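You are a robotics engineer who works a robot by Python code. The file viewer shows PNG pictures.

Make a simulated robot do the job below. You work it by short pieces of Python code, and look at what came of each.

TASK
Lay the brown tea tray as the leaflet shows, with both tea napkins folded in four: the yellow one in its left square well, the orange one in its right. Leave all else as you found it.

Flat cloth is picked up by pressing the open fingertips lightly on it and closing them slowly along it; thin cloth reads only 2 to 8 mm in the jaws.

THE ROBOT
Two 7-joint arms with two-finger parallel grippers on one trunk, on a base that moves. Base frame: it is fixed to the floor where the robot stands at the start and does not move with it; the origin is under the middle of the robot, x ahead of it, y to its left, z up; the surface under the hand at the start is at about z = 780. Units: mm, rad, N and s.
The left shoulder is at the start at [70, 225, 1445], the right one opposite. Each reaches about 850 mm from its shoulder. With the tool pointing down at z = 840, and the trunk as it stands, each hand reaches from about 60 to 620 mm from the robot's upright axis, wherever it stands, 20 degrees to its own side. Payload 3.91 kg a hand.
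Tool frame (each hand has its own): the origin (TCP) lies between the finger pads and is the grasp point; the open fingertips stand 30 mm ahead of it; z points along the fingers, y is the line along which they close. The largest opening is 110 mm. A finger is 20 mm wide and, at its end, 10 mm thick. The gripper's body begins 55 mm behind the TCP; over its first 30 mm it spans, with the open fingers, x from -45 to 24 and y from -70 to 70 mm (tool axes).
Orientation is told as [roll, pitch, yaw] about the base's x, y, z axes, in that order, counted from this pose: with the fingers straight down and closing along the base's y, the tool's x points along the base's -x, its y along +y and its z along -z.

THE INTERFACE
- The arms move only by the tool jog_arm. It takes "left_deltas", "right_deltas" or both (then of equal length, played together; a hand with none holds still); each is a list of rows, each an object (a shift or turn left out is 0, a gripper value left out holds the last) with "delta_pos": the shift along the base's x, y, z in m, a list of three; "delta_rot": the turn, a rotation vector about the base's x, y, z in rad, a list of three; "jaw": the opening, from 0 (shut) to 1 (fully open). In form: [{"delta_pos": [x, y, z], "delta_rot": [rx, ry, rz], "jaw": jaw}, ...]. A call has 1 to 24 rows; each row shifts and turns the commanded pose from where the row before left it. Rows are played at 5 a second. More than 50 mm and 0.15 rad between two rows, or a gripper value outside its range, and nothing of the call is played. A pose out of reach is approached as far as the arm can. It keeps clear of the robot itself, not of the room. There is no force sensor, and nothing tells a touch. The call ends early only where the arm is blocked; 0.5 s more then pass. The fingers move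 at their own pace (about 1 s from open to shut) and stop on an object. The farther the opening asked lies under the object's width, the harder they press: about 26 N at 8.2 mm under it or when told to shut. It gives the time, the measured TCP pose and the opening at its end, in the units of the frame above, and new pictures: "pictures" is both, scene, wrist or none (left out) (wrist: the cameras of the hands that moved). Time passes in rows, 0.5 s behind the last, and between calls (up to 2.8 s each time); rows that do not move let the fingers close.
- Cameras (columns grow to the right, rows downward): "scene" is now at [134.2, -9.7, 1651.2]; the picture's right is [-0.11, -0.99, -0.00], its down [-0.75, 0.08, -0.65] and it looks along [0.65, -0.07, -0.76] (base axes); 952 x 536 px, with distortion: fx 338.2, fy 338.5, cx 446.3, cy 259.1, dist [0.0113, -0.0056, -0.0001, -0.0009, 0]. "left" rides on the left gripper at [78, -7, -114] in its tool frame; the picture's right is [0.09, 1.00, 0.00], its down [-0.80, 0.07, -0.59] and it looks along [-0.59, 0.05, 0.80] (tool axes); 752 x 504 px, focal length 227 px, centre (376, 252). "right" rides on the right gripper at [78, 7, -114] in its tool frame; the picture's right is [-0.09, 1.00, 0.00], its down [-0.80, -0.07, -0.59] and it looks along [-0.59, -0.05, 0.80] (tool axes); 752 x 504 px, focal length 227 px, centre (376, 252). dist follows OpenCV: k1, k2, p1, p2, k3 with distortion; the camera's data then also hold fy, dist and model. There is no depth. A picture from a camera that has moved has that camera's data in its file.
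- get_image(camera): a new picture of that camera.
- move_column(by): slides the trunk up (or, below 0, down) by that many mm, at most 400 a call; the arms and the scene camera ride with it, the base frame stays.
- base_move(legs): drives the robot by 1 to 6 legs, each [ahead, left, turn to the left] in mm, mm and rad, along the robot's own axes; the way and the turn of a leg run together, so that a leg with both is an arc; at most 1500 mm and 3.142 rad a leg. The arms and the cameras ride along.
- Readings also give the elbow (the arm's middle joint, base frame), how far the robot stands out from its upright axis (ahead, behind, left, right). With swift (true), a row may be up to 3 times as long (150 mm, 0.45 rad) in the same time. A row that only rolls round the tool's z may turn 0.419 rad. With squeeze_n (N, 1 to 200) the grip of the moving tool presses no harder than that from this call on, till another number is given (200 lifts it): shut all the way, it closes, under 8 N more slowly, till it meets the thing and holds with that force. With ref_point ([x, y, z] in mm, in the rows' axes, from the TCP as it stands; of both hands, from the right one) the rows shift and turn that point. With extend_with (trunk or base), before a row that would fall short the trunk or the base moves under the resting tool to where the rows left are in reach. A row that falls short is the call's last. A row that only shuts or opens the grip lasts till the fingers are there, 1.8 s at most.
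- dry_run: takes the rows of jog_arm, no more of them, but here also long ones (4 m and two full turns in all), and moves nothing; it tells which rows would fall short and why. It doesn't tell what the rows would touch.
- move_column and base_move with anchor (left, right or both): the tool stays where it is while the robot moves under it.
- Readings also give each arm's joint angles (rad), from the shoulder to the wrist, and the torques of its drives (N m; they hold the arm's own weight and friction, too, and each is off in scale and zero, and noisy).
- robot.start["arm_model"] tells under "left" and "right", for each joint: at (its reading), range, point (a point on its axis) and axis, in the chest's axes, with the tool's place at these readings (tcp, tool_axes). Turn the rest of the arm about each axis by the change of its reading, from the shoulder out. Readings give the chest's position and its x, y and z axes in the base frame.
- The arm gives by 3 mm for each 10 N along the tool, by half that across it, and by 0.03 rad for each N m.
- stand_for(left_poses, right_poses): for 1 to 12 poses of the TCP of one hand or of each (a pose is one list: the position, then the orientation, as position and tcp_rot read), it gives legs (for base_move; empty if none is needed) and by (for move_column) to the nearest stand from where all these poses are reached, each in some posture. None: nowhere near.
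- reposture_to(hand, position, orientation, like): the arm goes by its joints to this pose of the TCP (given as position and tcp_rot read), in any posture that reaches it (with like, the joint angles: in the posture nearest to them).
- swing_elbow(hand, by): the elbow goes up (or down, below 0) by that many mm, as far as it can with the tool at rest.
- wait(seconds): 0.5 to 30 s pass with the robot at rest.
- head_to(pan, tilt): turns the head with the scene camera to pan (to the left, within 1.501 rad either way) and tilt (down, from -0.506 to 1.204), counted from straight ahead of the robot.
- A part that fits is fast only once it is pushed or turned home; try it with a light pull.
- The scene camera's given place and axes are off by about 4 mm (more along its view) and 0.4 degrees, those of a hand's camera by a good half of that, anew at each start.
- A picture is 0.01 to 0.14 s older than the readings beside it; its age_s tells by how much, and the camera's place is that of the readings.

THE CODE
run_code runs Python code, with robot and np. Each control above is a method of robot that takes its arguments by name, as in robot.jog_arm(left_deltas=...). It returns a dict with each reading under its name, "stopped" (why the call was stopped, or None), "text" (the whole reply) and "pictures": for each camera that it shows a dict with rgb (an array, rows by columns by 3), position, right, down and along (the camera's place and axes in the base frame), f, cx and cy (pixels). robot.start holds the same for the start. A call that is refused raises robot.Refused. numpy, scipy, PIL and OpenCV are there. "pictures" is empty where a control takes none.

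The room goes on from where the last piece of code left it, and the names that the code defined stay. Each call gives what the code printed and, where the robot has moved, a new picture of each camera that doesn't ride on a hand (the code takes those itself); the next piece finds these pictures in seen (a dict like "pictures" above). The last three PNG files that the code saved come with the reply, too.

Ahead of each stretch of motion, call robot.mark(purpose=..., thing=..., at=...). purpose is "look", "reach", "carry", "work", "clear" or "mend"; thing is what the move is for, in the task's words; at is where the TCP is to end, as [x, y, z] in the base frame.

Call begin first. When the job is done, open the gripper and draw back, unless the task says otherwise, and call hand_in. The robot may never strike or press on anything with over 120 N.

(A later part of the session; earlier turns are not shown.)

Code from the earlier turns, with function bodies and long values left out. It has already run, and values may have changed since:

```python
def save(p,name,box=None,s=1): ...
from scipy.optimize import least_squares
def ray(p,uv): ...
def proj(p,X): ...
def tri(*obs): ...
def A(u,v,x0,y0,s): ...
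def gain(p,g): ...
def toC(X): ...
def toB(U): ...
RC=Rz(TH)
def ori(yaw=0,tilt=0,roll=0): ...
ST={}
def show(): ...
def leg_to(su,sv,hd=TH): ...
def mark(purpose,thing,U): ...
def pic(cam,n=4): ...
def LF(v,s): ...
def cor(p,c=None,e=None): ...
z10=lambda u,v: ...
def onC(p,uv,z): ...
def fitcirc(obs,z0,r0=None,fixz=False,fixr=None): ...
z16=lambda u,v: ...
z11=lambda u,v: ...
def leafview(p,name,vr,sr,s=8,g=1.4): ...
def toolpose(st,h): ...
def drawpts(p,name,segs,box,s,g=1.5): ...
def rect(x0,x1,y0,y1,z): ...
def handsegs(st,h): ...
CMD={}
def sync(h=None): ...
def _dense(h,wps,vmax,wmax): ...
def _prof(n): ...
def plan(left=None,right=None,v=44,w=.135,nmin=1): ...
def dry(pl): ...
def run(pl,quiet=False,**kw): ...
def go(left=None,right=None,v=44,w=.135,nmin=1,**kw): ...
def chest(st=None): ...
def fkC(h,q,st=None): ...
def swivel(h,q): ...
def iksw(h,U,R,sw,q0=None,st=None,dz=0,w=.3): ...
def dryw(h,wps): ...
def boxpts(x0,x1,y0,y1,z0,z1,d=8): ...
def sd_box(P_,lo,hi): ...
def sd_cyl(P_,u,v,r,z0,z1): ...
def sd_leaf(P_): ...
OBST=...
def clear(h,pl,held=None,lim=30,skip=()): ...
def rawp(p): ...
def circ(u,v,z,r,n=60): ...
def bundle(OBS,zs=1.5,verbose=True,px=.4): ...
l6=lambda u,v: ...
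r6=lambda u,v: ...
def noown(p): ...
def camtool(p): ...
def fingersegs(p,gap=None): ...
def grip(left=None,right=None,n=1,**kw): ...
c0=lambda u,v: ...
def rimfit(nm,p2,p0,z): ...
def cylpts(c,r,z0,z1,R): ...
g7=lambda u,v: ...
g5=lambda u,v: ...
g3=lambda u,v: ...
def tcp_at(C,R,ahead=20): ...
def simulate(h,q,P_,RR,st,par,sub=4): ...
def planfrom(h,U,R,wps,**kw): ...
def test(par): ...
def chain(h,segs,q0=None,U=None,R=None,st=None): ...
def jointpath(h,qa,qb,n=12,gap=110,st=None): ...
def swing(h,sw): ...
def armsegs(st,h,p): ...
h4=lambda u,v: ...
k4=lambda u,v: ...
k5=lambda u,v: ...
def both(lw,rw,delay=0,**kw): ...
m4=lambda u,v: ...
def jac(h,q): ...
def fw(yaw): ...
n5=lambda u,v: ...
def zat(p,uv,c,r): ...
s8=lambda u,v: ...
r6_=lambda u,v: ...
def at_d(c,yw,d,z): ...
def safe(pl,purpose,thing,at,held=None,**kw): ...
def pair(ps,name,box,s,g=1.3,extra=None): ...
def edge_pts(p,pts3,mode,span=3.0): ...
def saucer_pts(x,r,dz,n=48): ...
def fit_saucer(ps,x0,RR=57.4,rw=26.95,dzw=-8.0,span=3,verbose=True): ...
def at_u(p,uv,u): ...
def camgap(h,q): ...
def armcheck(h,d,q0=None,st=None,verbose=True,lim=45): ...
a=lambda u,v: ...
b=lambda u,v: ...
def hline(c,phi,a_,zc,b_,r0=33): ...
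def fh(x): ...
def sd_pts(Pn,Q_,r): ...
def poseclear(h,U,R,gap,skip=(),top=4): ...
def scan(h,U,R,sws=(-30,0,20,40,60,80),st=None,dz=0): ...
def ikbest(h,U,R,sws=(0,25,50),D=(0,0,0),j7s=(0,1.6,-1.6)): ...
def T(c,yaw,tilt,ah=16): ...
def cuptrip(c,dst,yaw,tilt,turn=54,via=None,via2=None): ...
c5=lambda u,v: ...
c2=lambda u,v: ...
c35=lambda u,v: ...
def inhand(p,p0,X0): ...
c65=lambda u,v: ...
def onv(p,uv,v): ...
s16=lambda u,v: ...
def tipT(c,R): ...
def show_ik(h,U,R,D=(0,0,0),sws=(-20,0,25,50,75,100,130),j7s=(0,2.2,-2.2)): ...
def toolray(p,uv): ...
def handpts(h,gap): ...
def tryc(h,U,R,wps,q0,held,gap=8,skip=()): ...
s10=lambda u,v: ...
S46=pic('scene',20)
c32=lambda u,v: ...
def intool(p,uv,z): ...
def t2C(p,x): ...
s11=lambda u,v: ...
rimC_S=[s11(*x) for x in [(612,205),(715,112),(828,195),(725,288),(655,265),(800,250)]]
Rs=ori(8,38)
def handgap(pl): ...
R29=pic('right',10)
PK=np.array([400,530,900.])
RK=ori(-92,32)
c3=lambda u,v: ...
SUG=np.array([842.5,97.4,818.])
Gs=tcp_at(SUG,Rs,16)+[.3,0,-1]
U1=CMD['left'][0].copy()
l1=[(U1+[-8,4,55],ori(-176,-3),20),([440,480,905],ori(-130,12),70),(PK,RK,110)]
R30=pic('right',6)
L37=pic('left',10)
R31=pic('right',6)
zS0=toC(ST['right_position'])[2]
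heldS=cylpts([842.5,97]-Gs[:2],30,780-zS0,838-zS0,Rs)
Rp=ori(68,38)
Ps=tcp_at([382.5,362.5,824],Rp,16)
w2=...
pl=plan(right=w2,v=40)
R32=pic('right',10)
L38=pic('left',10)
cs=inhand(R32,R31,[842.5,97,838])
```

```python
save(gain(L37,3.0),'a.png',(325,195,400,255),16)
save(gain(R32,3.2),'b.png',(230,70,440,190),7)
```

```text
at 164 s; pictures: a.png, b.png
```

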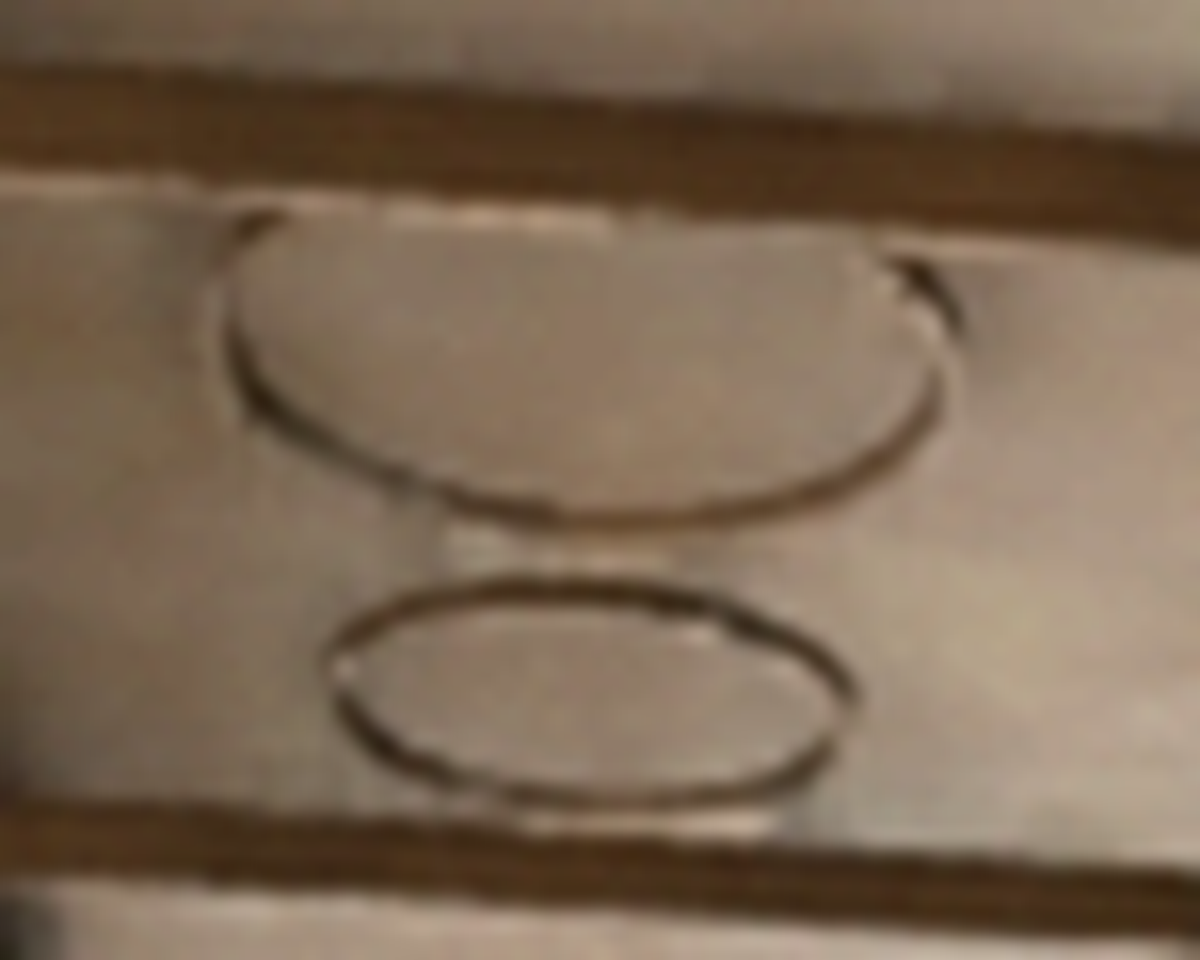

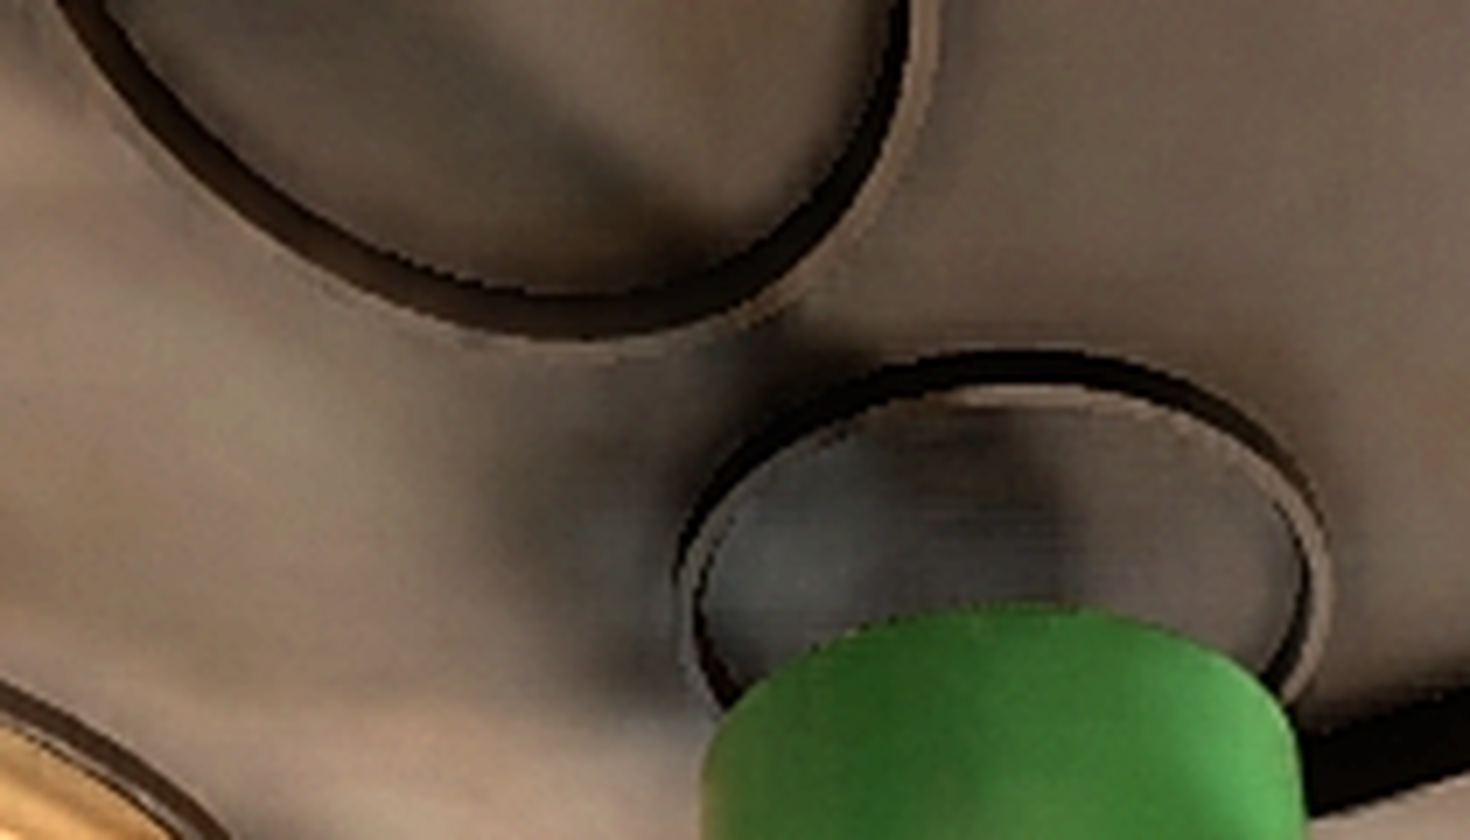

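```python
def shiftcam(p,d):
    q=dict(cor(p)); q['position']=q['position']+toB(np.array(d,float)); return q
def circres(q,uvs,u,v,z,r):
    t=np.linspace(0,2*np.pi,720); c=proj(q,toB(np.c_[u+r*np.cos(t),v+r*np.sin(t),np.full(720,z)])); out=[]
    cen=proj(q,toB(np.array([u,v,z])))
    for w in np.array(uvs):
        i=np.linalg.norm(c-w,axis=1).argmin(); tg=c[min(i+1,719)]-c[max(i-1,0)]; tg/=np.linalg.norm(tg); out.append(tg[0]*(w-c[i])[1]-tg[1]*(w-c[i])[0])
    return out
def sideres(q,uvs,u,v,r):
    o=toC(q['position']); out=[]
    for w in np.array(uvs):
        d=toC(ray(q,w)); n=d[:2]/np.linalg.norm(d[:2]); e=np.array([u,v])-o[:2]
        out.append((abs(n[0]*e[1]-n[1]*e[0])-r)*227/np.linalg.norm(e))
    return out
r7=lambda L:[A(*x,230,70,7) for x in L]; l16=lambda L:[A(*x,325,195,16) for x in L]; r45=lambda L:[A(*x,230,70,4.5) for x in L]; l8=lambda L:[A(*x,300,185,8) for x in L]
RING={'R':dict(so=r7([(1020,366),(850,400),(740,462),(690,535),(1170,394),(1265,455),(1310,510)]),si=r7([(698,600),(712,675),(1305,590),(1285,675)]),ci=r7([(85,10),(170,130),(300,235),(440,298),(580,317),(720,290),(840,200),(895,60)]),co=[]),
 'L':dict(si=l16([(232,340),(262,402),(390,478),(600,520),(800,497),(900,448),(938,385)]),so=l16([(255,220),(915,277),(952,320)]),co=l16([(335,645),(420,603),(560,590),(720,612),(820,660),(852,695)]),ci=l16([(340,705),(400,760),(600,803),(780,778),(830,742)]))}
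BW={'R':dict(side=r45([(452,500),(450,650),(447,800),(838,490),(850,620),(868,790)]),bot=r45([(655,388),(540,402),(770,408),(480,440),(820,447)]),rim=r45([(660,775),(650,893),(452,845),(878,822)])),
    'L':dict(side=l8([(313,400),(655,420),(652,560)]),bot=l8([(480,290),(380,301),(580,303),(335,328),(630,333)]),rim=l8([(450,597),(645,680)]))}
def fj(x):
    su,sv,cu_,cv,rs,rc,tk,bu,bv,z0,z1=x[:11]; res=[]
    for k,p,d in [('R',R32,x[11:14]),('L',L37,x[14:17])]:
        q=shiftcam(p,d); g=RING[k]; b_=BW[k]
        res+=circres(q,g['si'],su,sv,787.5,rs)+circres(q,g['so'],su,sv,787.5,rs+tk)+circres(q,g['ci'],cu_,cv,787.5,rc)+(circres(q,g['co'],cu_,cv,787.5,rc+tk) if g['co'] else [])
        res+=sideres(q,b_['side'],bu,bv,30.5)+circres(q,b_['bot'],bu,bv,z0,30.3)+circres(q,b_['rim'],bu,bv,z1,30.5)
        res+=list(np.array(d)*.2)
    return res
s=least_squares(fj,[382,362,382,287,33,28.5,2.4,380,360,811,866,0,0,0,0,0,0],loss='soft_l1'); J=s.jac; sd=np.sqrt(np.diag(np.linalg.inv(J.T@J)))*.5
print(s.x.round(1)); print(sd.round(1)); print(np.sqrt(np.mean(s.fun**2)))
```

```text
[ 3.806e+02  3.648e+02  3.798e+02  2.881e+02  3.250e+01  2.770e+01
  2.200e+00  3.810e+02  3.627e+02  8.089e+02  8.638e+02 -8.000e-01
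  7.000e-01 -1.800e+00  8.000e-01 -7.000e-01 -4.000e-01]
[1.8 2.  1.8 2.  0.2 0.3 0.4 1.8 2.  0.4 0.5 1.8 2.  0.6 1.8 2.  0.9]
0.41100661266852323
at 164 s; pictures: none, as the robot has not moved
```

```python
RINGS=np.array([380.6,364.8]); RINGC=np.array([379.8,288.1])
H=CMD['right'][0].copy(); Pn=np.array([H[0]-.7,H[1]+1.9,835.5])
pl=plan(right=[(Pn+[0,0,11],Rp,42),(Pn,Rp,42)],v=10,nmin=3); safe(pl,'carry','sugar bowl',Pn,held=heldS)
R33=pic('right',10); L39=pic('left',10)
save(gain(R33,3.0),'a.png',(300,120,450,220),8); save(gain(L39,2.5),'b.png',(310,185,420,285),8)
```

```text
right clearances [(('held', 'tray'), (0.0, 4.0)), (('held', 'counter'), (4.0, 4.0)), (('finger', 'tray'), (21.7, 4.0)), (('finger', 'counter'), (25.7, 4.0))]
right maxerr 0.0 margins [1.7  0.7  0.71 0.64 1.44 1.1  2.21] maxstep 0.03 swivel [41, 42, 42, 42, 42] end [ 0.54  0.3  -1.86  1.78  0.03 -0.84  0.78] []
   camgap [41, 43, 43, 44, 45]
4 rows; every row is in reach
err {'right': (array([-0.5, -1.2,  1.9]), array([-0.12, -0.1 , -0.45]))}
left C [398.5 530.7 899.2] z [-0.02  -0.532 -0.847] y [ 0.999 -0.034 -0.002] gap 110.0 q [ 0.17  1.76 -1.17  2.07 -0.47  0.32  0.22] elb [ 251.  715. 1368.]
right C [377.6 354.1 837.4] z [ 0.236  0.567 -0.789] y [-0.924  0.382 -0.002] gap 60.8 q [ 0.54  0.3  -1.87  1.79  0.05 -0.86  0.76] elb [ 393. -101. 1075.]
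base [175.7 195.3   0. ] -0.1 chest z 1330.2 t 165.1 stopped None
at 165 s; pictures: scene, a.png, b.png
```

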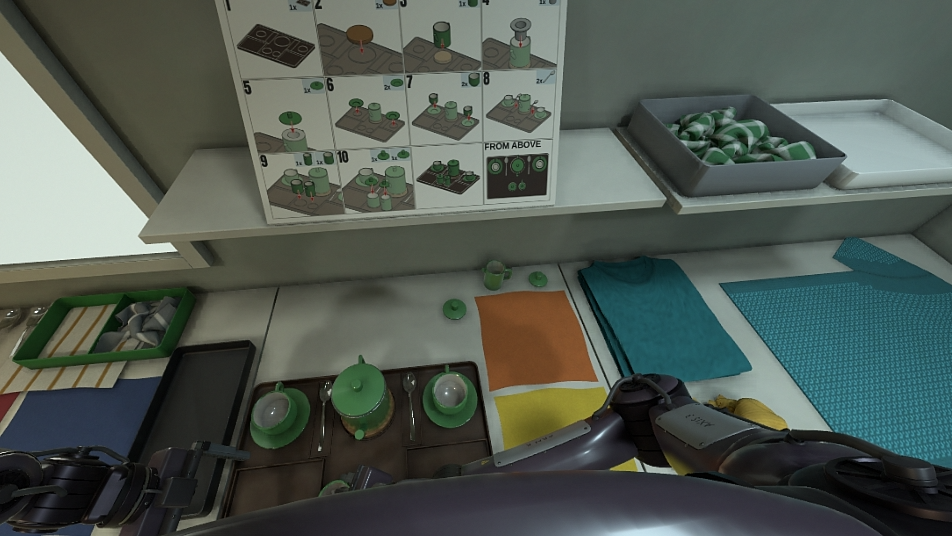

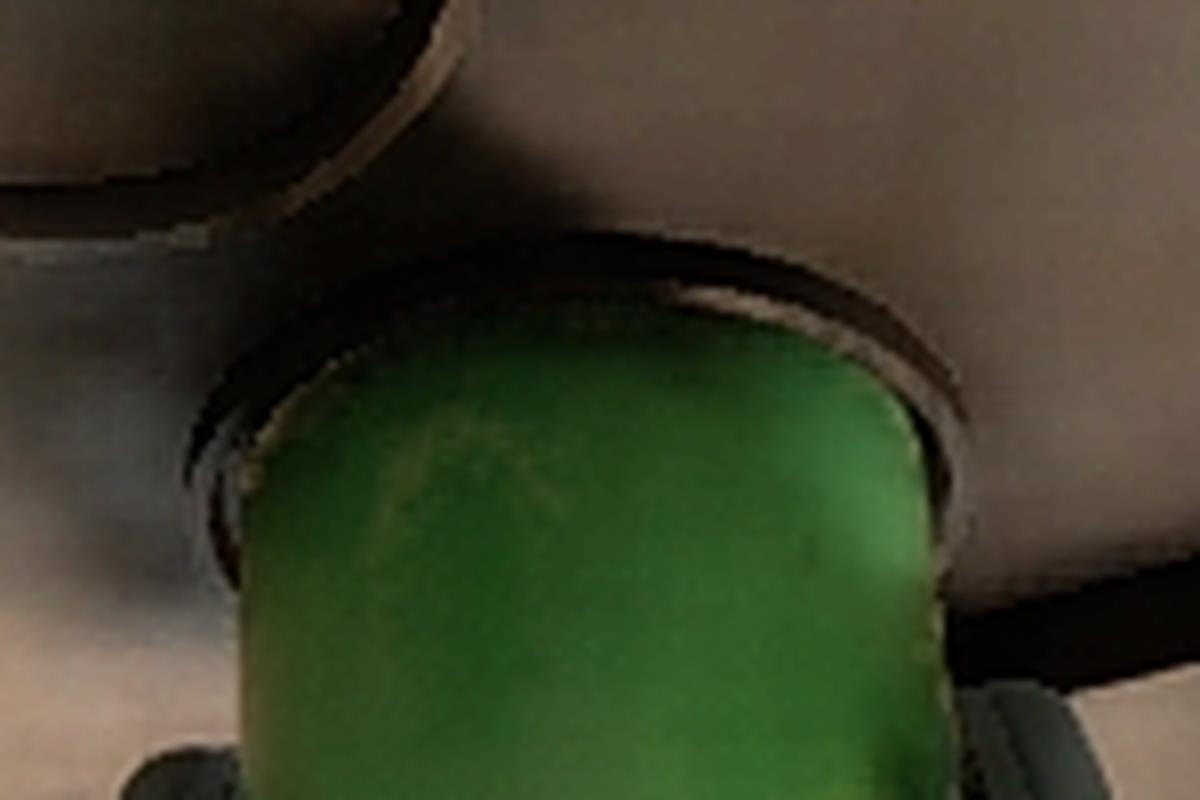

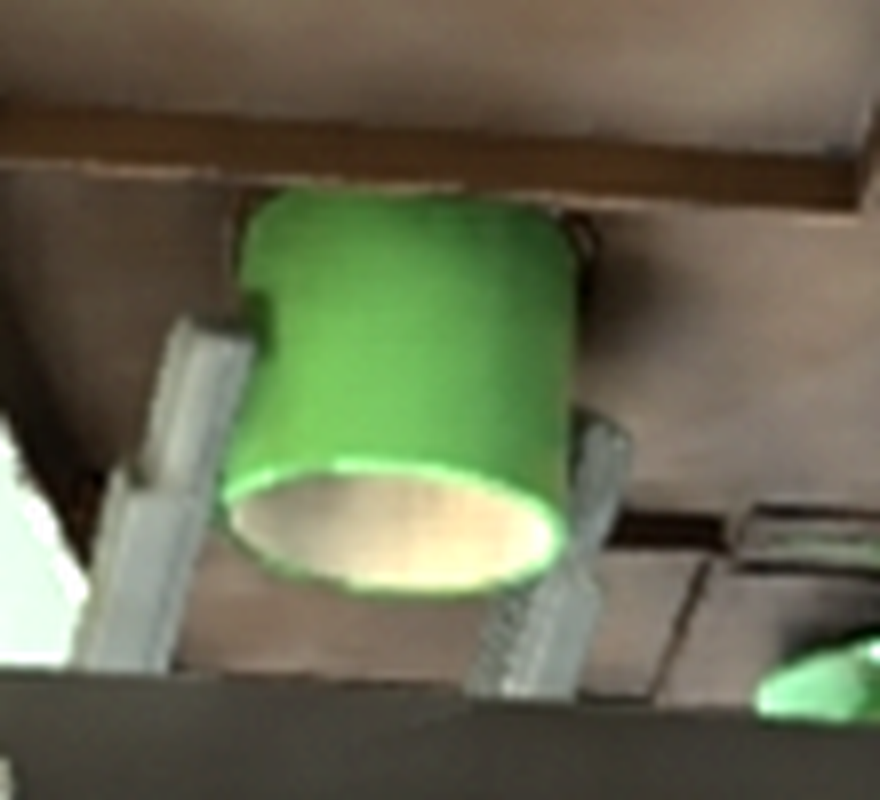

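```python
show()
CR=np.array([840.5,-6]); ha=np.radians(-97); hd=np.array([np.cos(ha),np.sin(ha)])
HC=np.array([[*(CR+hd*r_),z_] for r_,z_ in [(27,840),(33,840),(39,839),(43,835),(44,828),(44,820),(43,813),(39,809),(33,808),(27,808)]])
SP=np.array([[*(CR-hd*r_),z_] for r_,z_ in [(23,836),(27,840),(30,843),(32,845)]])
OBST['cream']=lambda P_:sd_cyl(P_,*CR,25.7,780,853); OBST['creamH']=lambda P_:sd_pts(P_,HC,3.5); OBST['creamS']=lambda P_:sd_pts(P_,SP,6)
OBST['sugar2']=lambda P_:sd_cyl(P_,*RINGS,30.5,786,842)
for yaw in (-55,-63,-72):
    for tilt in (15,25,35):
        R_=ori(yaw,tilt); U_=tcp_at([*CR,834],R_,20); R2_=ori(yaw+97,tilt); P_=tcp_at([*RINGC,840],R2_,20)
        print(yaw,tilt,'open',poseclear('right',U_,R_,64,skip=('cream',),top=3),'shut',poseclear('right',U_,R_,51,skip=('cream','wall'),top=2),'place',poseclear('right',P_,R2_,59,top=1))
        o=ikbest('right',U_,R_,sws=(10,35,60),j7s=(2.2,1)); print('      pick',[(x[0],x[1]) for x in o],o[1][2]); o=ikbest('right',P_,R2_,sws=(10,35,60)); print('      place',[(x[0],x[1]) for x in o],o[1][2])
```

```text
left C [398.5 530.7 899.2] z [-0.02  -0.532 -0.847] y [ 0.999 -0.034 -0.002] gap 110.0 q [ 0.17  1.76 -1.17  2.07 -0.47  0.32  0.22] elb [ 251.  715. 1368.]
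right C [377.6 354.1 837.4] z [ 0.236  0.567 -0.789] y [-0.924  0.382 -0.002] gap 60.8 q [ 0.54  0.3  -1.87  1.79  0.05 -0.86  0.76] elb [ 393. -101. 1075.]
base [175.7 195.3   0. ] -0.1 chest z 1330.2 t 165.1 stopped None
-55 15 open [(6.1, 'body', 'wall'), (8.3, 'finger', 'creamS'), (10.9, 'finger', 'wall')] shut [(4.5, 'finger', 'creamS'), (9.7, 'finger', 'creamH')] place [(12.6, 'finger', 'sugar2')]
      pick [(0.38, 10), (0.48, 35), (0.39, 60)] [ 0.83  0.08 -0.47  0.58 -0.43 -1.22  1.66]
      place [(0.34, 10), (0.22, 35), (0.19, 60)] [ 0.43  0.19 -1.47  1.82 -1.25 -1.29  2.03]
-55 25 open [(6.1, 'finger', 'creamS'), (10.5, 'finger', 'wall'), (14.0, 'body', 'wall')] shut [(1.2, 'finger', 'creamS'), (9.7, 'finger', 'creamH')] place [(11.7, 'finger', 'sugar2')]
      pick [(0.36, 10), (0.5, 35), (0.54, 60)] [ 0.75  0.1  -0.64  0.73 -0.18 -1.25  1.59]
      place [(0.56, 10), (0.47, 35), (0.56, 60)] [ 0.48  0.39 -1.8   1.98  0.   -1.28  1.1 ]
-55 35 open [(5.1, 'finger', 'creamS'), (10.1, 'finger', 'wall'), (13.3, 'finger', 'creamH')] shut [(-0.7, 'finger', 'creamS'), (9.0, 'finger', 'creamH')] place [(11.1, 'finger', 'sugar2')]
      pick [(0.33, 10), (0.49, 35), (0.55, 60)] [ 0.72  0.08 -0.81  0.75  0.19 -1.25  1.41]
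      place [(0.58, 10), (0.5, 35), (0.27, 60)] [ 0.5   0.37 -2.06  1.94  0.77 -1.11  0.59]
-63 15 open [(2.7, 'body', 'wall'), (8.1, 'finger', 'wall'), (12.5, 'finger', 'creamS')] shut [(8.2, 'finger', 'creamS'), (13.3, 'finger', 'creamH')] place [(8.7, 'finger', 'sugar2')]
      pick [(0.37, 10), (0.45, 35), (0.32, 60)] [ 0.87  0.05 -0.46  0.51 -0.39 -1.23  1.75]
      place [(0.32, 10), (0.11, 35), (0.1, 60)] [ 0.43  0.14 -1.47  1.79 -1.35 -1.33  2.27]
-63 25 open [(8.9, 'body', 'wall'), (9.0, 'finger', 'wall'), (10.5, 'finger', 'creamS')] shut [(5.4, 'finger', 'creamS'), (13.0, 'finger', 'creamH')] place [(7.9, 'finger', 'sugar2')]
      pick [(0.34, 10), (0.46, 35), (0.44, 60)] [ 0.8   0.06 -0.64  0.62 -0.16 -1.27  1.7 ]
      place [(0.42, 10), (0.4, 35), (0.49, 60)] [ 0.49  0.35 -1.87  1.95  0.2  -1.35  1.1 ]
-63 35 open [(8.8, 'finger', 'wall'), (9.1, 'finger', 'creamS'), (15.0, 'body', 'wall')] shut [(3.4, 'finger', 'creamS'), (12.3, 'finger', 'creamH')] place [(7.4, 'finger', 'sugar2')]
      pick [(0.3, 10), (0.42, 35), (0.46, 60)] [ 0.79  0.02 -0.82  0.59  0.15 -1.28  1.57]
      place [(0.38, 10), (0.41, 35), (0.26, 60)] [ 0.49  0.26 -2.14  1.88  1.05 -1.19  0.52]
-72 15 open [(-0.0, 'body', 'wall'), (6.1, 'finger', 'wall'), (9.7, 'wrist', 'wall')] shut [(12.6, 'finger', 'creamS'), (17.2, 'finger', 'creamH')] place [(5.8, 'finger', 'sugar2')]
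      pick [(0.35, 10), (0.37, 35), (0.24, 60)] [ 0.92  0.01 -0.45  0.4  -0.31 -1.24  1.83]
      place [(0.03, 10), (-0.03, 30), (-0.0, 63)] [ 0.36  0.1  -1.41  1.75 -1.45 -1.42  2.44]
-72 25 open [(4.2, 'body', 'wall'), (7.3, 'finger', 'wall'), (15.4, 'finger', 'creamS')] shut [(10.2, 'finger', 'creamS'), (16.9, 'finger', 'creamH')] place [(5.2, 'finger', 'sugar2')]
      pick [(0.31, 10), (0.39, 35), (0.28, 60)] [ 0.89 -0.01 -0.63  0.44 -0.12 -1.27  1.8 ]
      place [(0.14, 10), (0.32, 35), (0.15, 60)] [ 0.5   0.27 -1.96  1.91  0.55 -1.43  0.99]
-72 35 open [(8.3, 'finger', 'wall'), (8.4, 'body', 'wall'), (13.7, 'finger', 'creamS')] shut [(7.7, 'finger', 'creamS'), (16.0, 'finger', 'creamH')] place [(4.9, 'finger', 'sugar2')]
      pick [(0.19, 10), (0.27, 35), (0.22, 60)] [ 0.92 -0.1  -0.81  0.3   0.06 -1.25  1.77]
      place [(0.12, 10), (0.06, 35), (0.29, 60)] [ 0.47  0.13 -2.19  1.78  1.4  -1.27  0.39]
at 165 s; pictures: none, as the robot has not moved
```

```python
Rc=ori(-61,26); Gc=tcp_at([*CR,834],Rc,20); PREc=Gc-(RC.T@Rc)[:,2]*62; Rcp=ori(36,26); Pc=tcp_at([*RINGC,840],Rcp,20)
U1=CMD['right'][0].copy()
w1=[(U1+[-4,-10,48],Rp,78),([410,200,905],ori(48,36),74),([530,60,912],ori(12,32),70),([710,30,905],ori(-36,28),66),(PREc,Rc,64)]
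old=CMD['right'][2]; CMD['right'][2]=78/110; pl=plan(right=w1); CMD['right'][2]=old; clear('right',pl,lim=25); print(len(pl['right']['rows']))
q=chain('right',[w1,[(Gc,Rc,64)]])
heldC=np.r_[cylpts(CR-Gc[:2],25.7,780-Gc[2],853-Gc[2],Rc),(HC-Gc)@(RC.T@Rc),(SP-Gc)@(RC.T@Rc)]
w2=[(Gc+[-10,0,24],Rc,0),([720,0,895],ori(-42,26),0),([530,30,915],ori(-10,26),0),([400,150,905],ori(22,26),0),(Pc+[0,-3,24],Rcp,0)]
q=tryc('right',Gc,Rc,w2,q,heldC,51,skip=('cream','creamH','creamS')); chain('right',[[(Pc,Rcp,0)]],q,Pc+[0,-3,24],Rcp)
r=dryw('right',w1+[(Gc,Rc,64)]+w2+[(Pc,Rcp,0)])
```

```text
right clearances [(('finger', 'sugar2'), (7.2, 0.0)), (('finger', 'tray'), (21.7, 0.0)), (('finger', 'wall'), (22.5, 21.0)), (('body', 'wall'), (23.9, 21.0)), (('finger', 'pot'), (24.0, 3.2))]
21
right maxerr 0.0 margins [1.68 0.53 0.57 0.19 0.19 0.63 0.46] maxstep 0.27 swivel [41, 41, 44, 52, 65, 75, 73, 64, 54, 50, 54] end [ 0.92  0.13 -0.76  0.73 -0.93 -1.32  2.44] [(('fore', 'shelf'), (-4, 21)), (('j5', 'shelf'), (9, 21)), (('fore', 'leaflet'), (14, 21))]
   camgap [43, 43, 40, 36, 34, 35, 36, 39, 46, 57, 70, 82, 91, 96, 100, 101, 102, 102, 101, 101, 100, 100]
right maxerr 0.0 margins [2.   0.48 1.66 0.42 0.53 0.68 0.56] maxstep 0.16 swivel [56, 62, 70] end [ 0.97  0.07 -0.91  0.45 -0.68 -1.09  2.25] [(('fore', 'shelf'), (-4, 0)), (('j5', 'shelf'), (9, 0)), (('fore', 'leaflet'), (14, 0))]
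   camgap [100, 99, 98]
right clearances [(('held', 'counter'), (0.0, 0.0)), (('body', 'wall'), (10.8, 0.0)), (('finger', 'wall'), (15.0, 0.0))]
right maxerr 0.1 margins [1.43 0.48 0.6  0.16 0.04 0.62 0.39] maxstep 0.42 swivel [70, 60, 54, 53, 57, 62, 60, 48, 42] end [ 0.6   0.33 -1.79  2.03 -0.46 -1.37  1.69] [(('fore', 'shelf'), (14, 2)), (('j5', 'shelf'), (18, 4)), (('fore', 'leaflet'), (31, 2))]
   camgap [98, 99, 101, 102, 103, 104, 103, 103, 102, 98, 91, 84, 81, 79, 75, 71, 69, 68]
right maxerr 0.0 margins [1.75 0.69 0.67 0.49 1.   0.63 1.27] maxstep 0.10 swivel [42, 47] end [ 0.67  0.29 -1.89  1.95 -0.4  -1.31  1.73] []
   camgap [68, 72]
every row is in reach
at 165 s; pictures: scene
```

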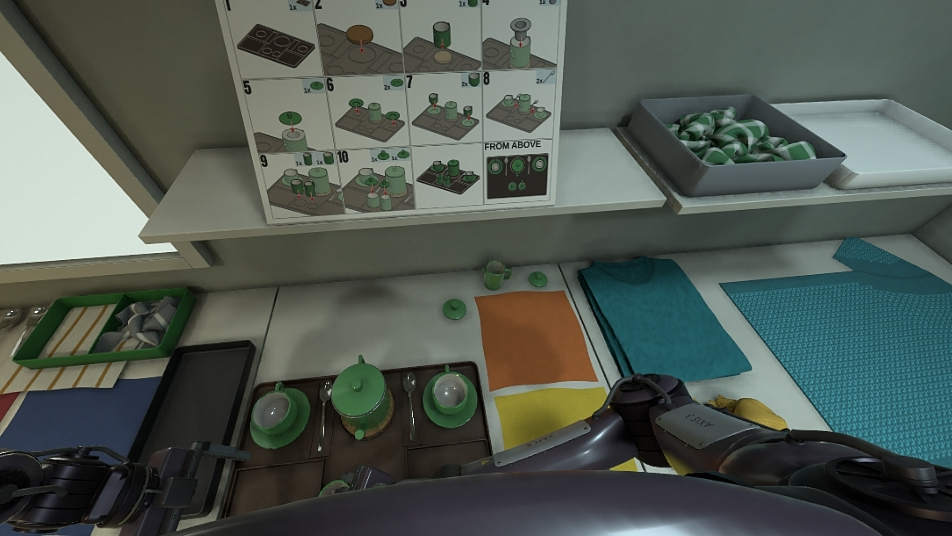

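```python
for yaw,tilt in [(-64,33),(-62,28)]:
  Rc=ori(yaw,tilt); Gc=tcp_at([*CR,834],Rc,20); PREc=Gc-fw(yaw)*52+[0,0,18]; Rcp=ori(yaw+97,tilt); Pc=tcp_at([*RINGC,840],Rcp,20)
  for via in ([([410,200,905],ori(48,36),74),([530,60,912],ori(12,36),70),([700,40,885],ori(-36,36),66)],[([410,200,905],ori(48,38),74),([520,40,905],ori(20,42),70),([690,30,870],ori(-25,42),66)]):
    print('==',yaw,tilt)
    w1=[(U1+[-4,-10,48],Rp,78)]+via+[(PREc,Rc,64)]
    old=CMD['right'][2]; CMD['right'][2]=78/110; pl=plan(right=w1); CMD['right'][2]=old; clear('right',pl,lim=20); print(len(pl['right']['rows']))
    q=chain('right',[w1,[(Gc,Rc,64)]])
  heldC=np.r_[cylpts(CR-Gc[:2],25.7,780-Gc[2],853-Gc[2],Rc),(HC-Gc)@(RC.T@Rc),(SP-Gc)@(RC.T@Rc)]
  w2=[(Gc+[-10,0,18],Rc,0),([720,0,880],ori(-42,tilt),0),([530,25,910],ori(-10,tilt),0),([400,150,905],ori(22,tilt),0),(Pc+[0,-3,24],Rcp,0)]
  q=tryc('right',Gc,Rc,w2,q,heldC,51,skip=('cream','creamH','creamS')); chain('right',[[(Pc,Rcp,0)]],q,Pc+[0,-3,24],Rcp)
```

```text
== -64 33
right clearances [(('finger', 'sugar2'), (7.2, 0.0)), (('finger', 'creamS'), (11.5, 21.0))]
22
right maxerr 0.0 margins [1.6  0.46 0.57 0.2  1.   0.53 1.03] maxstep 0.23 swivel [41, 41, 44, 51, 64, 76, 74, 65, 55, 49, 44, 43] end [ 0.79  0.05 -0.86  0.76 -0.23 -1.42  1.97] []
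   camgap [43, 43, 40, 36, 34, 35, 36, 37, 42, 48, 56, 64, 73, 78, 80, 80, 79, 78, 77, 77, 78, 79, 80]
right maxerr 0.0 margins [1.94 0.46 1.7  0.54 1.23 0.58 1.03] maxstep 0.11 swivel [43, 45, 48] end [ 0.85  0.06 -0.86  0.57 -0.23 -1.27  1.92] []
   camgap [80, 81, 83]
== -64 33
right clearances [(('finger', 'sugar2'), (7.2, 0.0)), (('finger', 'creamS'), (10.6, 21.7))]
23
right maxerr 0.0 margins [1.69 0.45 0.48 0.21 0.89 0.56 1.17] maxstep 0.19 swivel [41, 41, 52, 79, 86, 76, 57, 43] end [ 0.76  0.05 -0.85  0.78 -0.08 -1.43  1.83] []
   camgap [43, 43, 40, 36, 34, 35, 37, 40, 45, 51, 56, 58, 60, 65, 71, 74, 75, 75, 73, 72, 71, 72, 72, 73]
right maxerr 0.0 margins [1.92 0.45 1.71 0.55 1.37 0.58 1.17] maxstep 0.11 swivel [39, 41, 42] end [ 0.82  0.05 -0.82  0.59 -0.09 -1.28  1.79] []
   camgap [73, 74, 76]
right clearances [(('held', 'counter'), (0.0, 0.0)), (('body', 'wall'), (13.0, 0.0)), (('finger', 'wall'), (14.5, 0.0))]
right maxerr 3.6 margins [1.32 0.45 0.07 0.19 0.01 0.57 1.21] maxstep 0.63 swivel [42, 42, 44, 48, 57, 74, 75, 62, 53, 42] end [ 0.61  0.22 -2.2   1.96  1.09 -1.33  0.57] []
   camgap [76, 74, 71, 69, 68, 67, 68, 69, 71, 73, 66, 56, 26, 16, 14, 9, 9, 11, 12]
right maxerr 0.0 margins [1.67 0.62 0.36 0.55 0.38 0.67 2.41] maxstep 0.10 swivel [42, 36] end [ 0.52  0.26 -2.13  1.89  0.98 -1.25  0.6 ] []
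   camgap [12, 17]
== -62 28
right clearances [(('finger', 'sugar2'), (7.2, 0.0)), (('finger', 'creamS'), (11.7, 21.4))]
22
right maxerr 0.0 margins [1.59 0.48 0.56 0.2  1.   0.54 1.08] maxstep 0.22 swivel [41, 41, 44, 51, 63, 76, 75, 65, 56, 48, 41, 39] end [ 0.75  0.08 -0.75  0.82 -0.29 -1.41  1.92] []
   camgap [43, 43, 40, 36, 35, 35, 36, 37, 41, 48, 56, 64, 72, 78, 80, 80, 79, 78, 77, 76, 76, 77, 78]
right maxerr 0.0 margins [1.9  0.48 1.82 0.58 1.18 0.6  1.08] maxstep 0.12 swivel [39, 41, 44] end [ 0.83  0.08 -0.75  0.61 -0.28 -1.26  1.86] []
   camgap [78, 79, 80]
== -62 28
right clearances [(('finger', 'sugar2'), (7.2, 0.0)), (('finger', 'creamS'), (11.1, 22.0))]
23
right maxerr 0.0 margins [1.68 0.47 0.48 0.21 0.9  0.58 1.22] maxstep 0.18 swivel [41, 41, 52, 79, 86, 76, 56, 39] end [ 0.73  0.07 -0.74  0.84 -0.15 -1.42  1.78] []
   camgap [43, 43, 40, 36, 34, 35, 37, 40, 45, 51, 56, 58, 60, 65, 70, 74, 75, 75, 73, 72, 71, 70, 71, 71]
right maxerr 0.0 margins [1.88 0.47 1.83 0.6  1.31 0.58 1.22] maxstep 0.11 swivel [35, 37, 39] end [ 0.8   0.07 -0.72  0.63 -0.16 -1.27  1.73] []
   camgap [71, 72, 74]
right clearances [(('held', 'counter'), (0.0, 0.0)), (('body', 'wall'), (11.4, 0.0)), (('finger', 'wall'), (14.8, 0.0))]
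right maxerr 0.2 margins [1.07 0.47 0.28 0.16 0.95 0.57 1.26] maxstep 0.58 swivel [39, 37, 37, 38, 45, 61, 64, 53, 42] end [ 0.6   0.35 -1.98  2.03  0.3  -1.38  1.1 ] []
   camgap [74, 72, 69, 67, 65, 64, 64, 64, 67, 70, 62, 52, 49, 46, 42, 38, 35, 34]
right maxerr 0.0 margins [1.74 0.73 0.57 0.48 1.16 0.63 1.89] maxstep 0.08 swivel [40, 41] end [ 0.59  0.33 -2.    1.96  0.31 -1.32  1.11] []
   camgap [34, 37]
at 165 s; pictures: none, as the robot has not moved
```

```python
yaw,tilt=-62,28
Rc=ori(yaw,tilt); Gc=tcp_at([*CR,834],Rc,20); PREc=Gc-fw(yaw)*56+[-4,0,20]; Rcp=ori(yaw+97,tilt); Pc=tcp_at([*RINGC,840],Rcp,20)
mark('clear','sugar bowl',U1+[-4,-10,48]); go(right=[(U1+[0,0,1],Rp,78)],quiet=True)
if ST['right_finger_gap']<74: grip(right=78)
w1=[(U1+[-4,-10,48],Rp,78),([410,200,905],ori(48,38),74),([520,40,905],ori(20,42),70),([690,30,872],ori(-25,42),66),(PREc,Rc,64)]
pl=plan(right=w1,w=.145); safe(pl,'reach','creamer',Gc)
R34=pic('right',10); L40=pic('left',10); S48=pic('scene',20)
drawpts(R34,'a.png',fingersegs(R34)+[circ(*CR,852,25.7),circ(*CR,780,25.7),toB(HC),toB(SP)],(230,100,530,330),4.3,g=1.8)
save(gain(L40,2.2),'b.png',(310,185,420,285),7)
```

```text
right clearances [(('finger', 'sugar2'), (7.2, 0.0)), (('finger', 'creamS'), (15.1, 21.4)), (('finger', 'tray'), (22.7, 0.0)), (('finger', 'pot'), (23.7, 3.2)), (('finger', 'cream'), (25.8, 20.7)), (('finger', 'counter'), (26.7, 0.0)), (('cam', 'cup1'), (27.3, 15.9))]
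right maxerr 0.0 margins [1.68 0.48 0.48 0.21 0.89 0.56 1.21] maxstep 0.20 swivel [41, 41, 45, 53, 69, 88, 85, 78, 67, 51, 39, 35] end [ 0.71  0.07 -0.74  0.88 -0.15 -1.45  1.79] []
   camgap [43, 43, 40, 35, 34, 35, 37, 40, 46, 51, 57, 58, 61, 67, 72, 75, 75, 74, 72, 71, 70, 70, 71]
22 rows; every row is in reach
err {'right': (array([-0.6, -0.7,  1.2]), array([-0.06,  0.2 , -0.17]))}
left C [398.2 530.4 899.4] z [-0.02  -0.532 -0.847] y [ 0.999 -0.034 -0.002] gap 110.0 q [ 0.17  1.77 -1.17  2.07 -0.46  0.32  0.21] elb [ 253.  719. 1370.]
right C [805.2  51.  872.9] z [ 0.216 -0.416 -0.883] y [ 0.884  0.467 -0.004] gap 64.5 q [ 0.68  0.08 -0.74  0.93 -0.06 -1.47  1.71] elb [ 448.  -42. 1105.]
base [175.7 195.3   0. ] -0.1 chest z 1330.4 t 170.6 stopped None
at 171 s; pictures: scene, a.png, b.png
```

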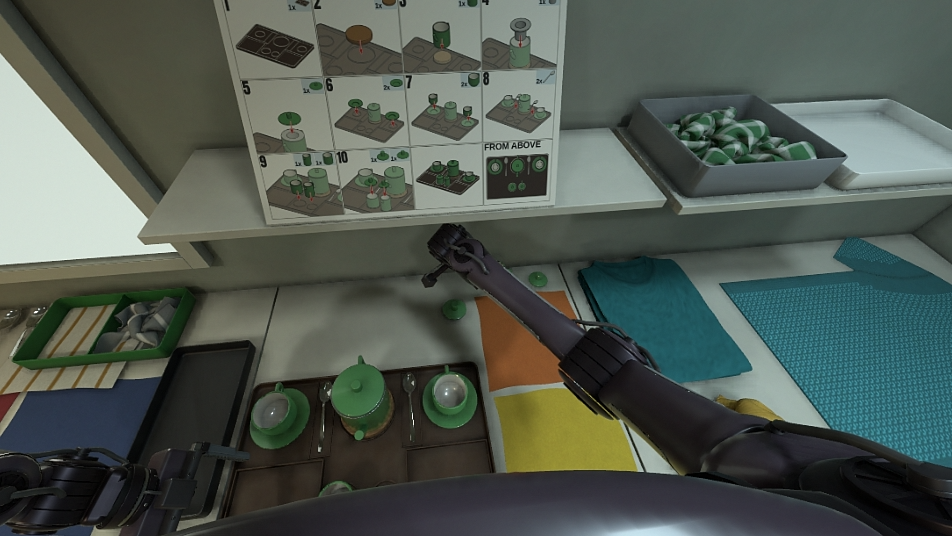

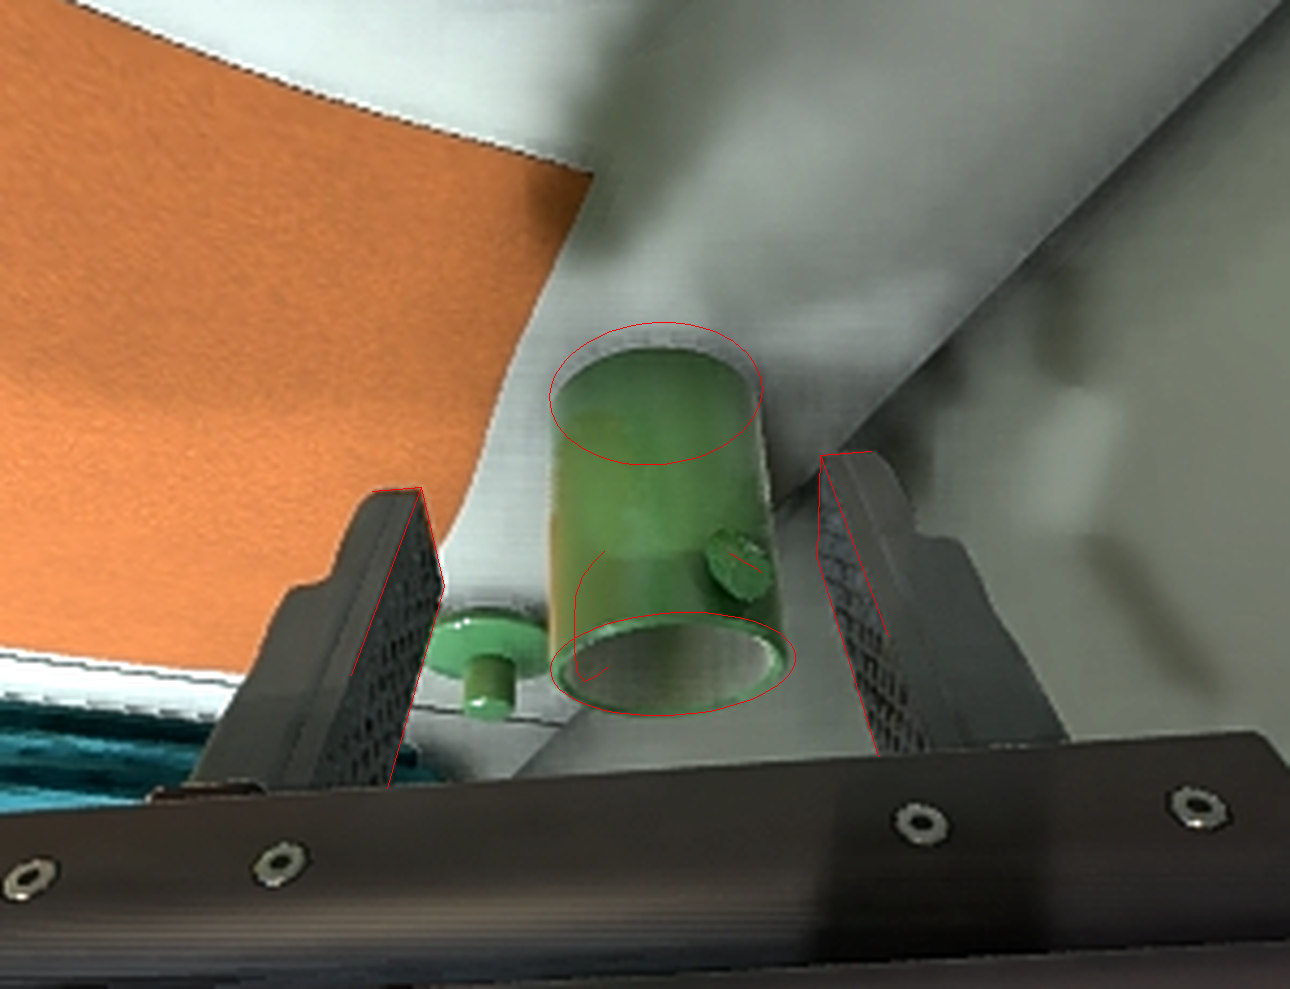

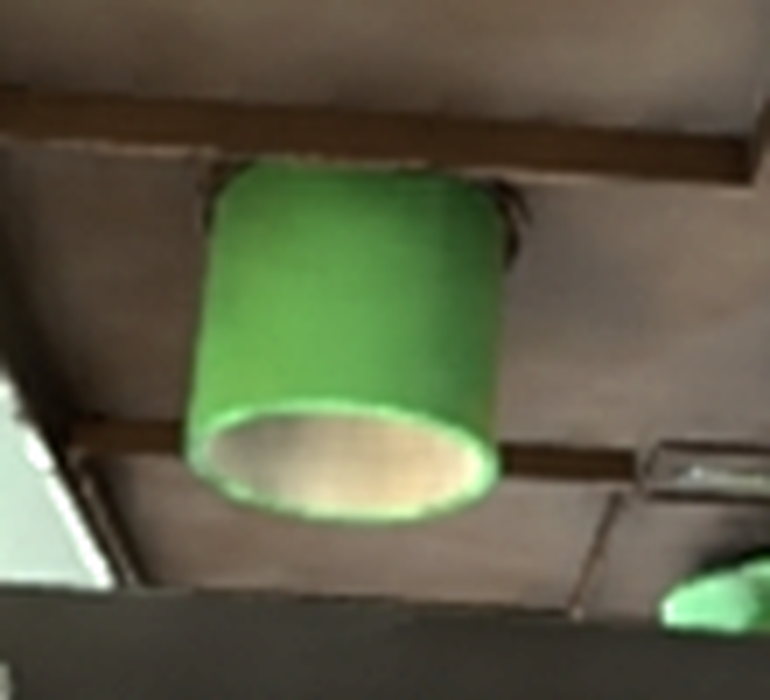

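```python
r43=lambda L:[A(*x,230,100,4.3) for x in L]; r3=lambda L:[c3(*x) for x in L]
OB=[(R34,dict(side=r43([(552,420),(549,600),(762,420),(785,620)]),bot=r43([(665,347),(600,362),(730,367)]),rim=r43([(549,668),(790,655),(680,611),(660,717)]))),
    (R29,dict(side=r3([(331,290),(308,460),(531,330),(525,440)]),bot=r3([(395,236),(350,250),(470,255),(515,290)]),rim=r3([(303,500),(520,525),(400,472),(450,553),(350,535)])))]
def fc(x):
    u,v,r,z0,z1=x[:5]; res=[]
    for i,(p,b_) in enumerate(OB):
        d=x[5+3*i:8+3*i]; q=shiftcam(p,d)
        res+=sideres(q,b_['side'],u,v,r)+circres(q,b_['bot'],u,v,z0,r)+circres(q,b_['rim'],u,v,z1,r)+list(np.array(d)*.3)
    res+=circres(cor(S46),rimC_S,u,v,z1,r)
    return res
s=least_squares(fc,[840,-6,25.5,781,852]+[0]*6,loss='soft_l1'); print(np.round(s.x,1).tolist(),np.sqrt(np.mean(s.fun**2)))
t=toC(camtool(R34)[0]); print(t,CMD['right'][0])
X,e=tri((cor(R34),r43([(740,566)])[0]),(cor(R29),c3(548,490))); X=toC(X); print('spout',X,e,np.degrees(np.arctan2(X[1]-s.x[1],X[0]-s.x[0])))
```

```text
[839.7, -5.6, 25.2, 786.8, 851.9, -0.3, 0.7, -0.0, 0.3, 0.2, -0.1] 0.3632812513218341
[805.10849083  48.77868308 874.37657035] [805.80152152  51.73544093 871.65895186]
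spout [838.51812523  27.61165805 845.7       ] [array([-0. , -0.2]), array([-0.1,  0.2])] 91.97526583683485
at 171 s; pictures: none, as the robot has not moved
```

```python
Gc=tcp_at([840.2,-4.6,833],Rc,20)
pl=plan(right=[(Gc-fw(-62)*25+[0,0,7],Rc,64),(Gc,Rc,64)],v=24); safe(pl,'reach','creamer',Gc)
R35=pic('right',6)
drawpts(R35,'a.png',fingersegs(R35)+[circ(839.7,-5.6,852,25.2)],(230,100,530,330),3.5,g=1.8)
```

```text
right clearances [(('finger', 'cream'), (5.7, 3.1)), (('finger', 'creamS'), (7.0, 1.4)), (('finger', 'wall'), (9.4, 4.0)), (('body', 'wall'), (11.7, 4.0)), (('finger', 'creamH'), (17.9, 4.0))]
right maxerr 0.0 margins [1.83 0.46 1.82 0.61 1.39 0.53 1.29] maxstep 0.09 swivel [33, 34, 34, 35, 36] end [ 0.79  0.06 -0.7   0.64 -0.08 -1.28  1.66] []
   camgap [66, 67, 68, 69, 70]
4 rows; every row is in reach
err {'right': (array([-2.5, -0. ,  2.5]), array([-0.11,  0.17, -0.11]))}
left C [398.5 530.7 899.2] z [-0.02  -0.532 -0.847] y [ 0.999 -0.034 -0.002] gap 110.0 q [ 0.17  1.77 -1.17  2.07 -0.46  0.32  0.21] elb [ 253.  719. 1370.]
right C [833.3   3.7 853.2] z [ 0.217 -0.417 -0.883] y [ 0.884  0.468 -0.004] gap 64.5 q [ 0.76  0.08 -0.7   0.72 -0.07 -1.32  1.65] elb [ 464.  -41. 1124.]
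base [175.7 195.3   0. ] -0.1 chest z 1330.4 t 171.8 stopped None
at 172 s; pictures: scene, a.png
```

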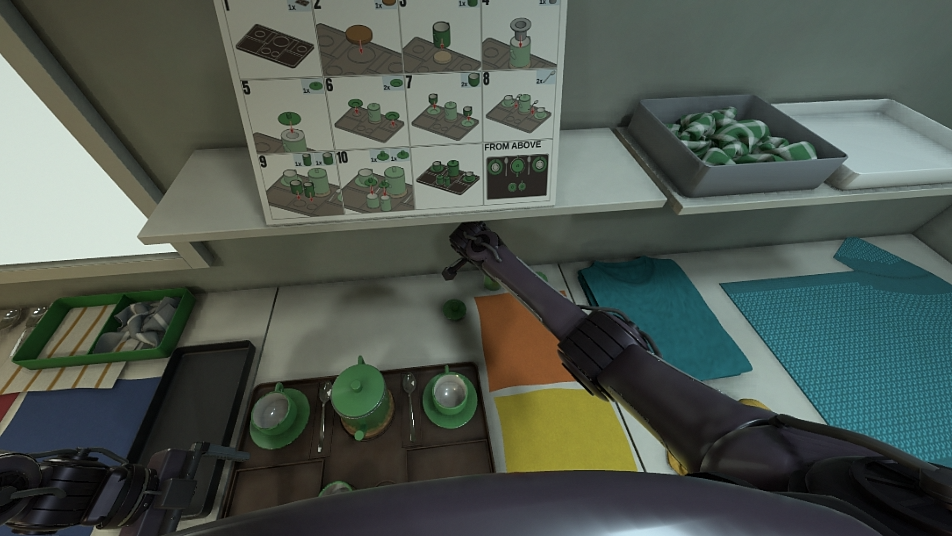

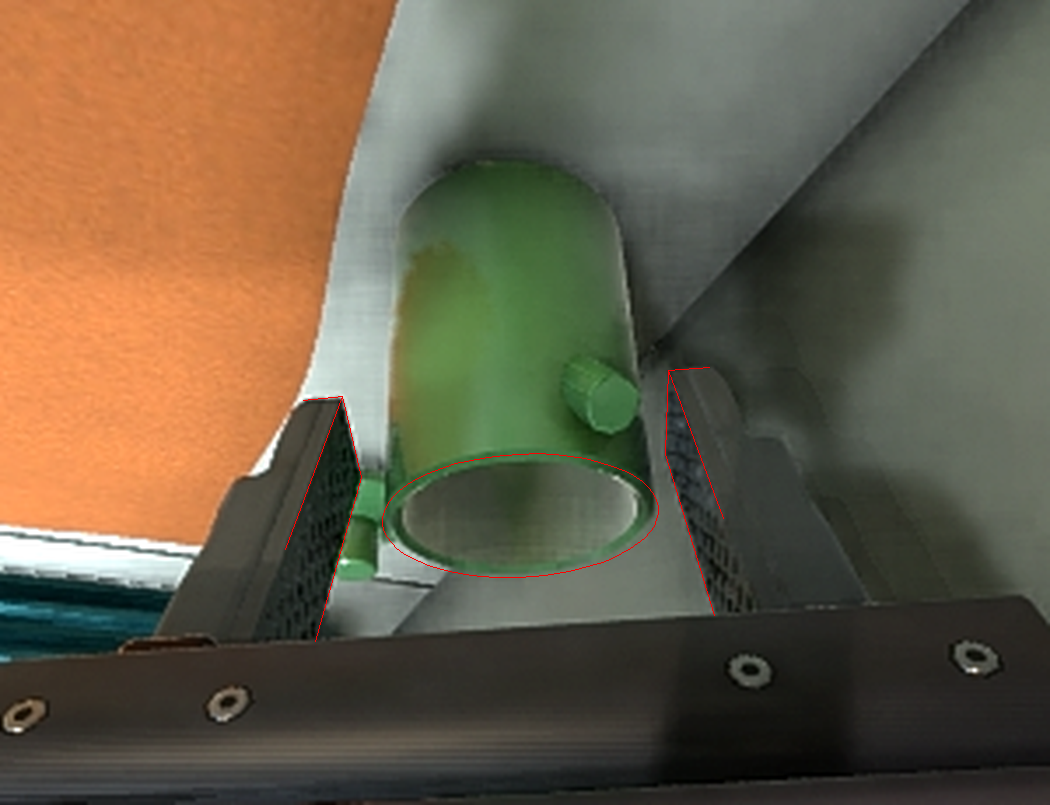

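```python
grip(right=32); show(); R36=pic('right',6); zC0=toC(ST['right_position'])[2]
drawpts(R36,'a.png',fingersegs(R36)+[circ(839.7,-5.6,852,25.2)],(230,100,530,330),3.5,g=1.8)
heldC=np.r_[cylpts(CR-Gc[:2],25.7,780-zC0,853-zC0,Rc),(HC-Gc)@(RC.T@Rc),(SP-Gc)@(RC.T@Rc)]
for k in ('cream','creamH','creamS'): OBST.pop(k,None)
Rcp=ori(30,28); Pc=tcp_at([380.8,287.3,839],Rcp,20)
for w2 in ([(Gc+[-10,0,20],Rc,32),([720,0,885],ori(-42,28),32),([530,25,912],ori(-10,28),32),([400,150,905],ori(22,28),32),(Pc+[0,-3,24],Rcp,32)],
           [(Gc+[-10,0,20],Rc,32),([720,-5,885],ori(-30,30),32),([530,20,912],ori(15,30),32),([400,150,905],ori(36,28),32),(Pc+[0,-3,24],Rcp,32)]):
    pl=plan(right=w2,v=40); pl['right']['j'][:]=51/110; clear('right',pl,heldC); armcheck('right',pl['right']); r=dry(pl)
```

```text
gaps 110.0 51.3 None
left C [398.6 530.7 899.1] z [-0.02  -0.532 -0.847] y [ 0.999 -0.034 -0.002] gap 110.0 q [ 0.17  1.77 -1.17  2.07 -0.46  0.32  0.21] elb [ 253.  719. 1370.]
right C [833.7   3.9 853.3] z [ 0.217 -0.417 -0.882] y [ 0.884  0.468 -0.004] gap 51.3 q [ 0.76  0.08 -0.7   0.71 -0.07 -1.32  1.65] elb [ 464.  -43. 1124.]
base [175.7 195.3   0. ] -0.1 chest z 1329.9 t 172.5 stopped None
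right clearances [(('held', 'counter'), (-2.6, 0.0)), (('body', 'wall'), (11.7, 0.0)), (('finger', 'wall'), (15.1, 0.0)), (('finger', 'sugar2'), (21.2, 19.0)), (('held', 'tray'), (23.4, 19.0)), (('held', 'sugar2'), (24.0, 19.0)), (('held', 'wall'), (26.8, 0.0))]
right maxerr 0.1 margins [1.02 0.48 0.23 0.16 0.87 0.55 1.35] maxstep 0.56 swivel [35, 35, 35, 36, 39, 52, 62, 63, 52, 43] end [ 0.62  0.3  -2.04  2.01  0.45 -1.43  1.1 ] []
   camgap [68, 67, 64, 61, 58, 57, 56, 55, 56, 59, 63, 59, 50, 45, 44, 41, 38, 35, 33, 32]
19 rows; every row is in reach
right clearances [(('held', 'counter'), (-2.6, 0.0)), (('body', 'wall'), (11.7, 0.0)), (('finger', 'wall'), (15.1, 0.0)), (('finger', 'sugar2'), (21.2, 21.0)), (('held', 'tray'), (23.4, 21.0)), (('held', 'sugar2'), (24.0, 21.0)), (('held', 'wall'), (26.8, 0.0))]
right maxerr 0.0 margins [0.86 0.48 0.95 0.13 0.12 0.6  1.35] maxstep 0.33 swivel [35, 35, 37, 40, 43, 50, 61, 48, 23, 7, 0] end [-0.05  0.21 -1.61  1.91  1.34 -1.07 -0.3 ] []
   camgap [68, 67, 64, 61, 60, 58, 57, 57, 57, 59, 60, 61, 58, 50, 38, 29, 26, 25, 24, 24, 24, 25]
21 rows; every row is in reach
at 173 s; pictures: scene, a.png
```

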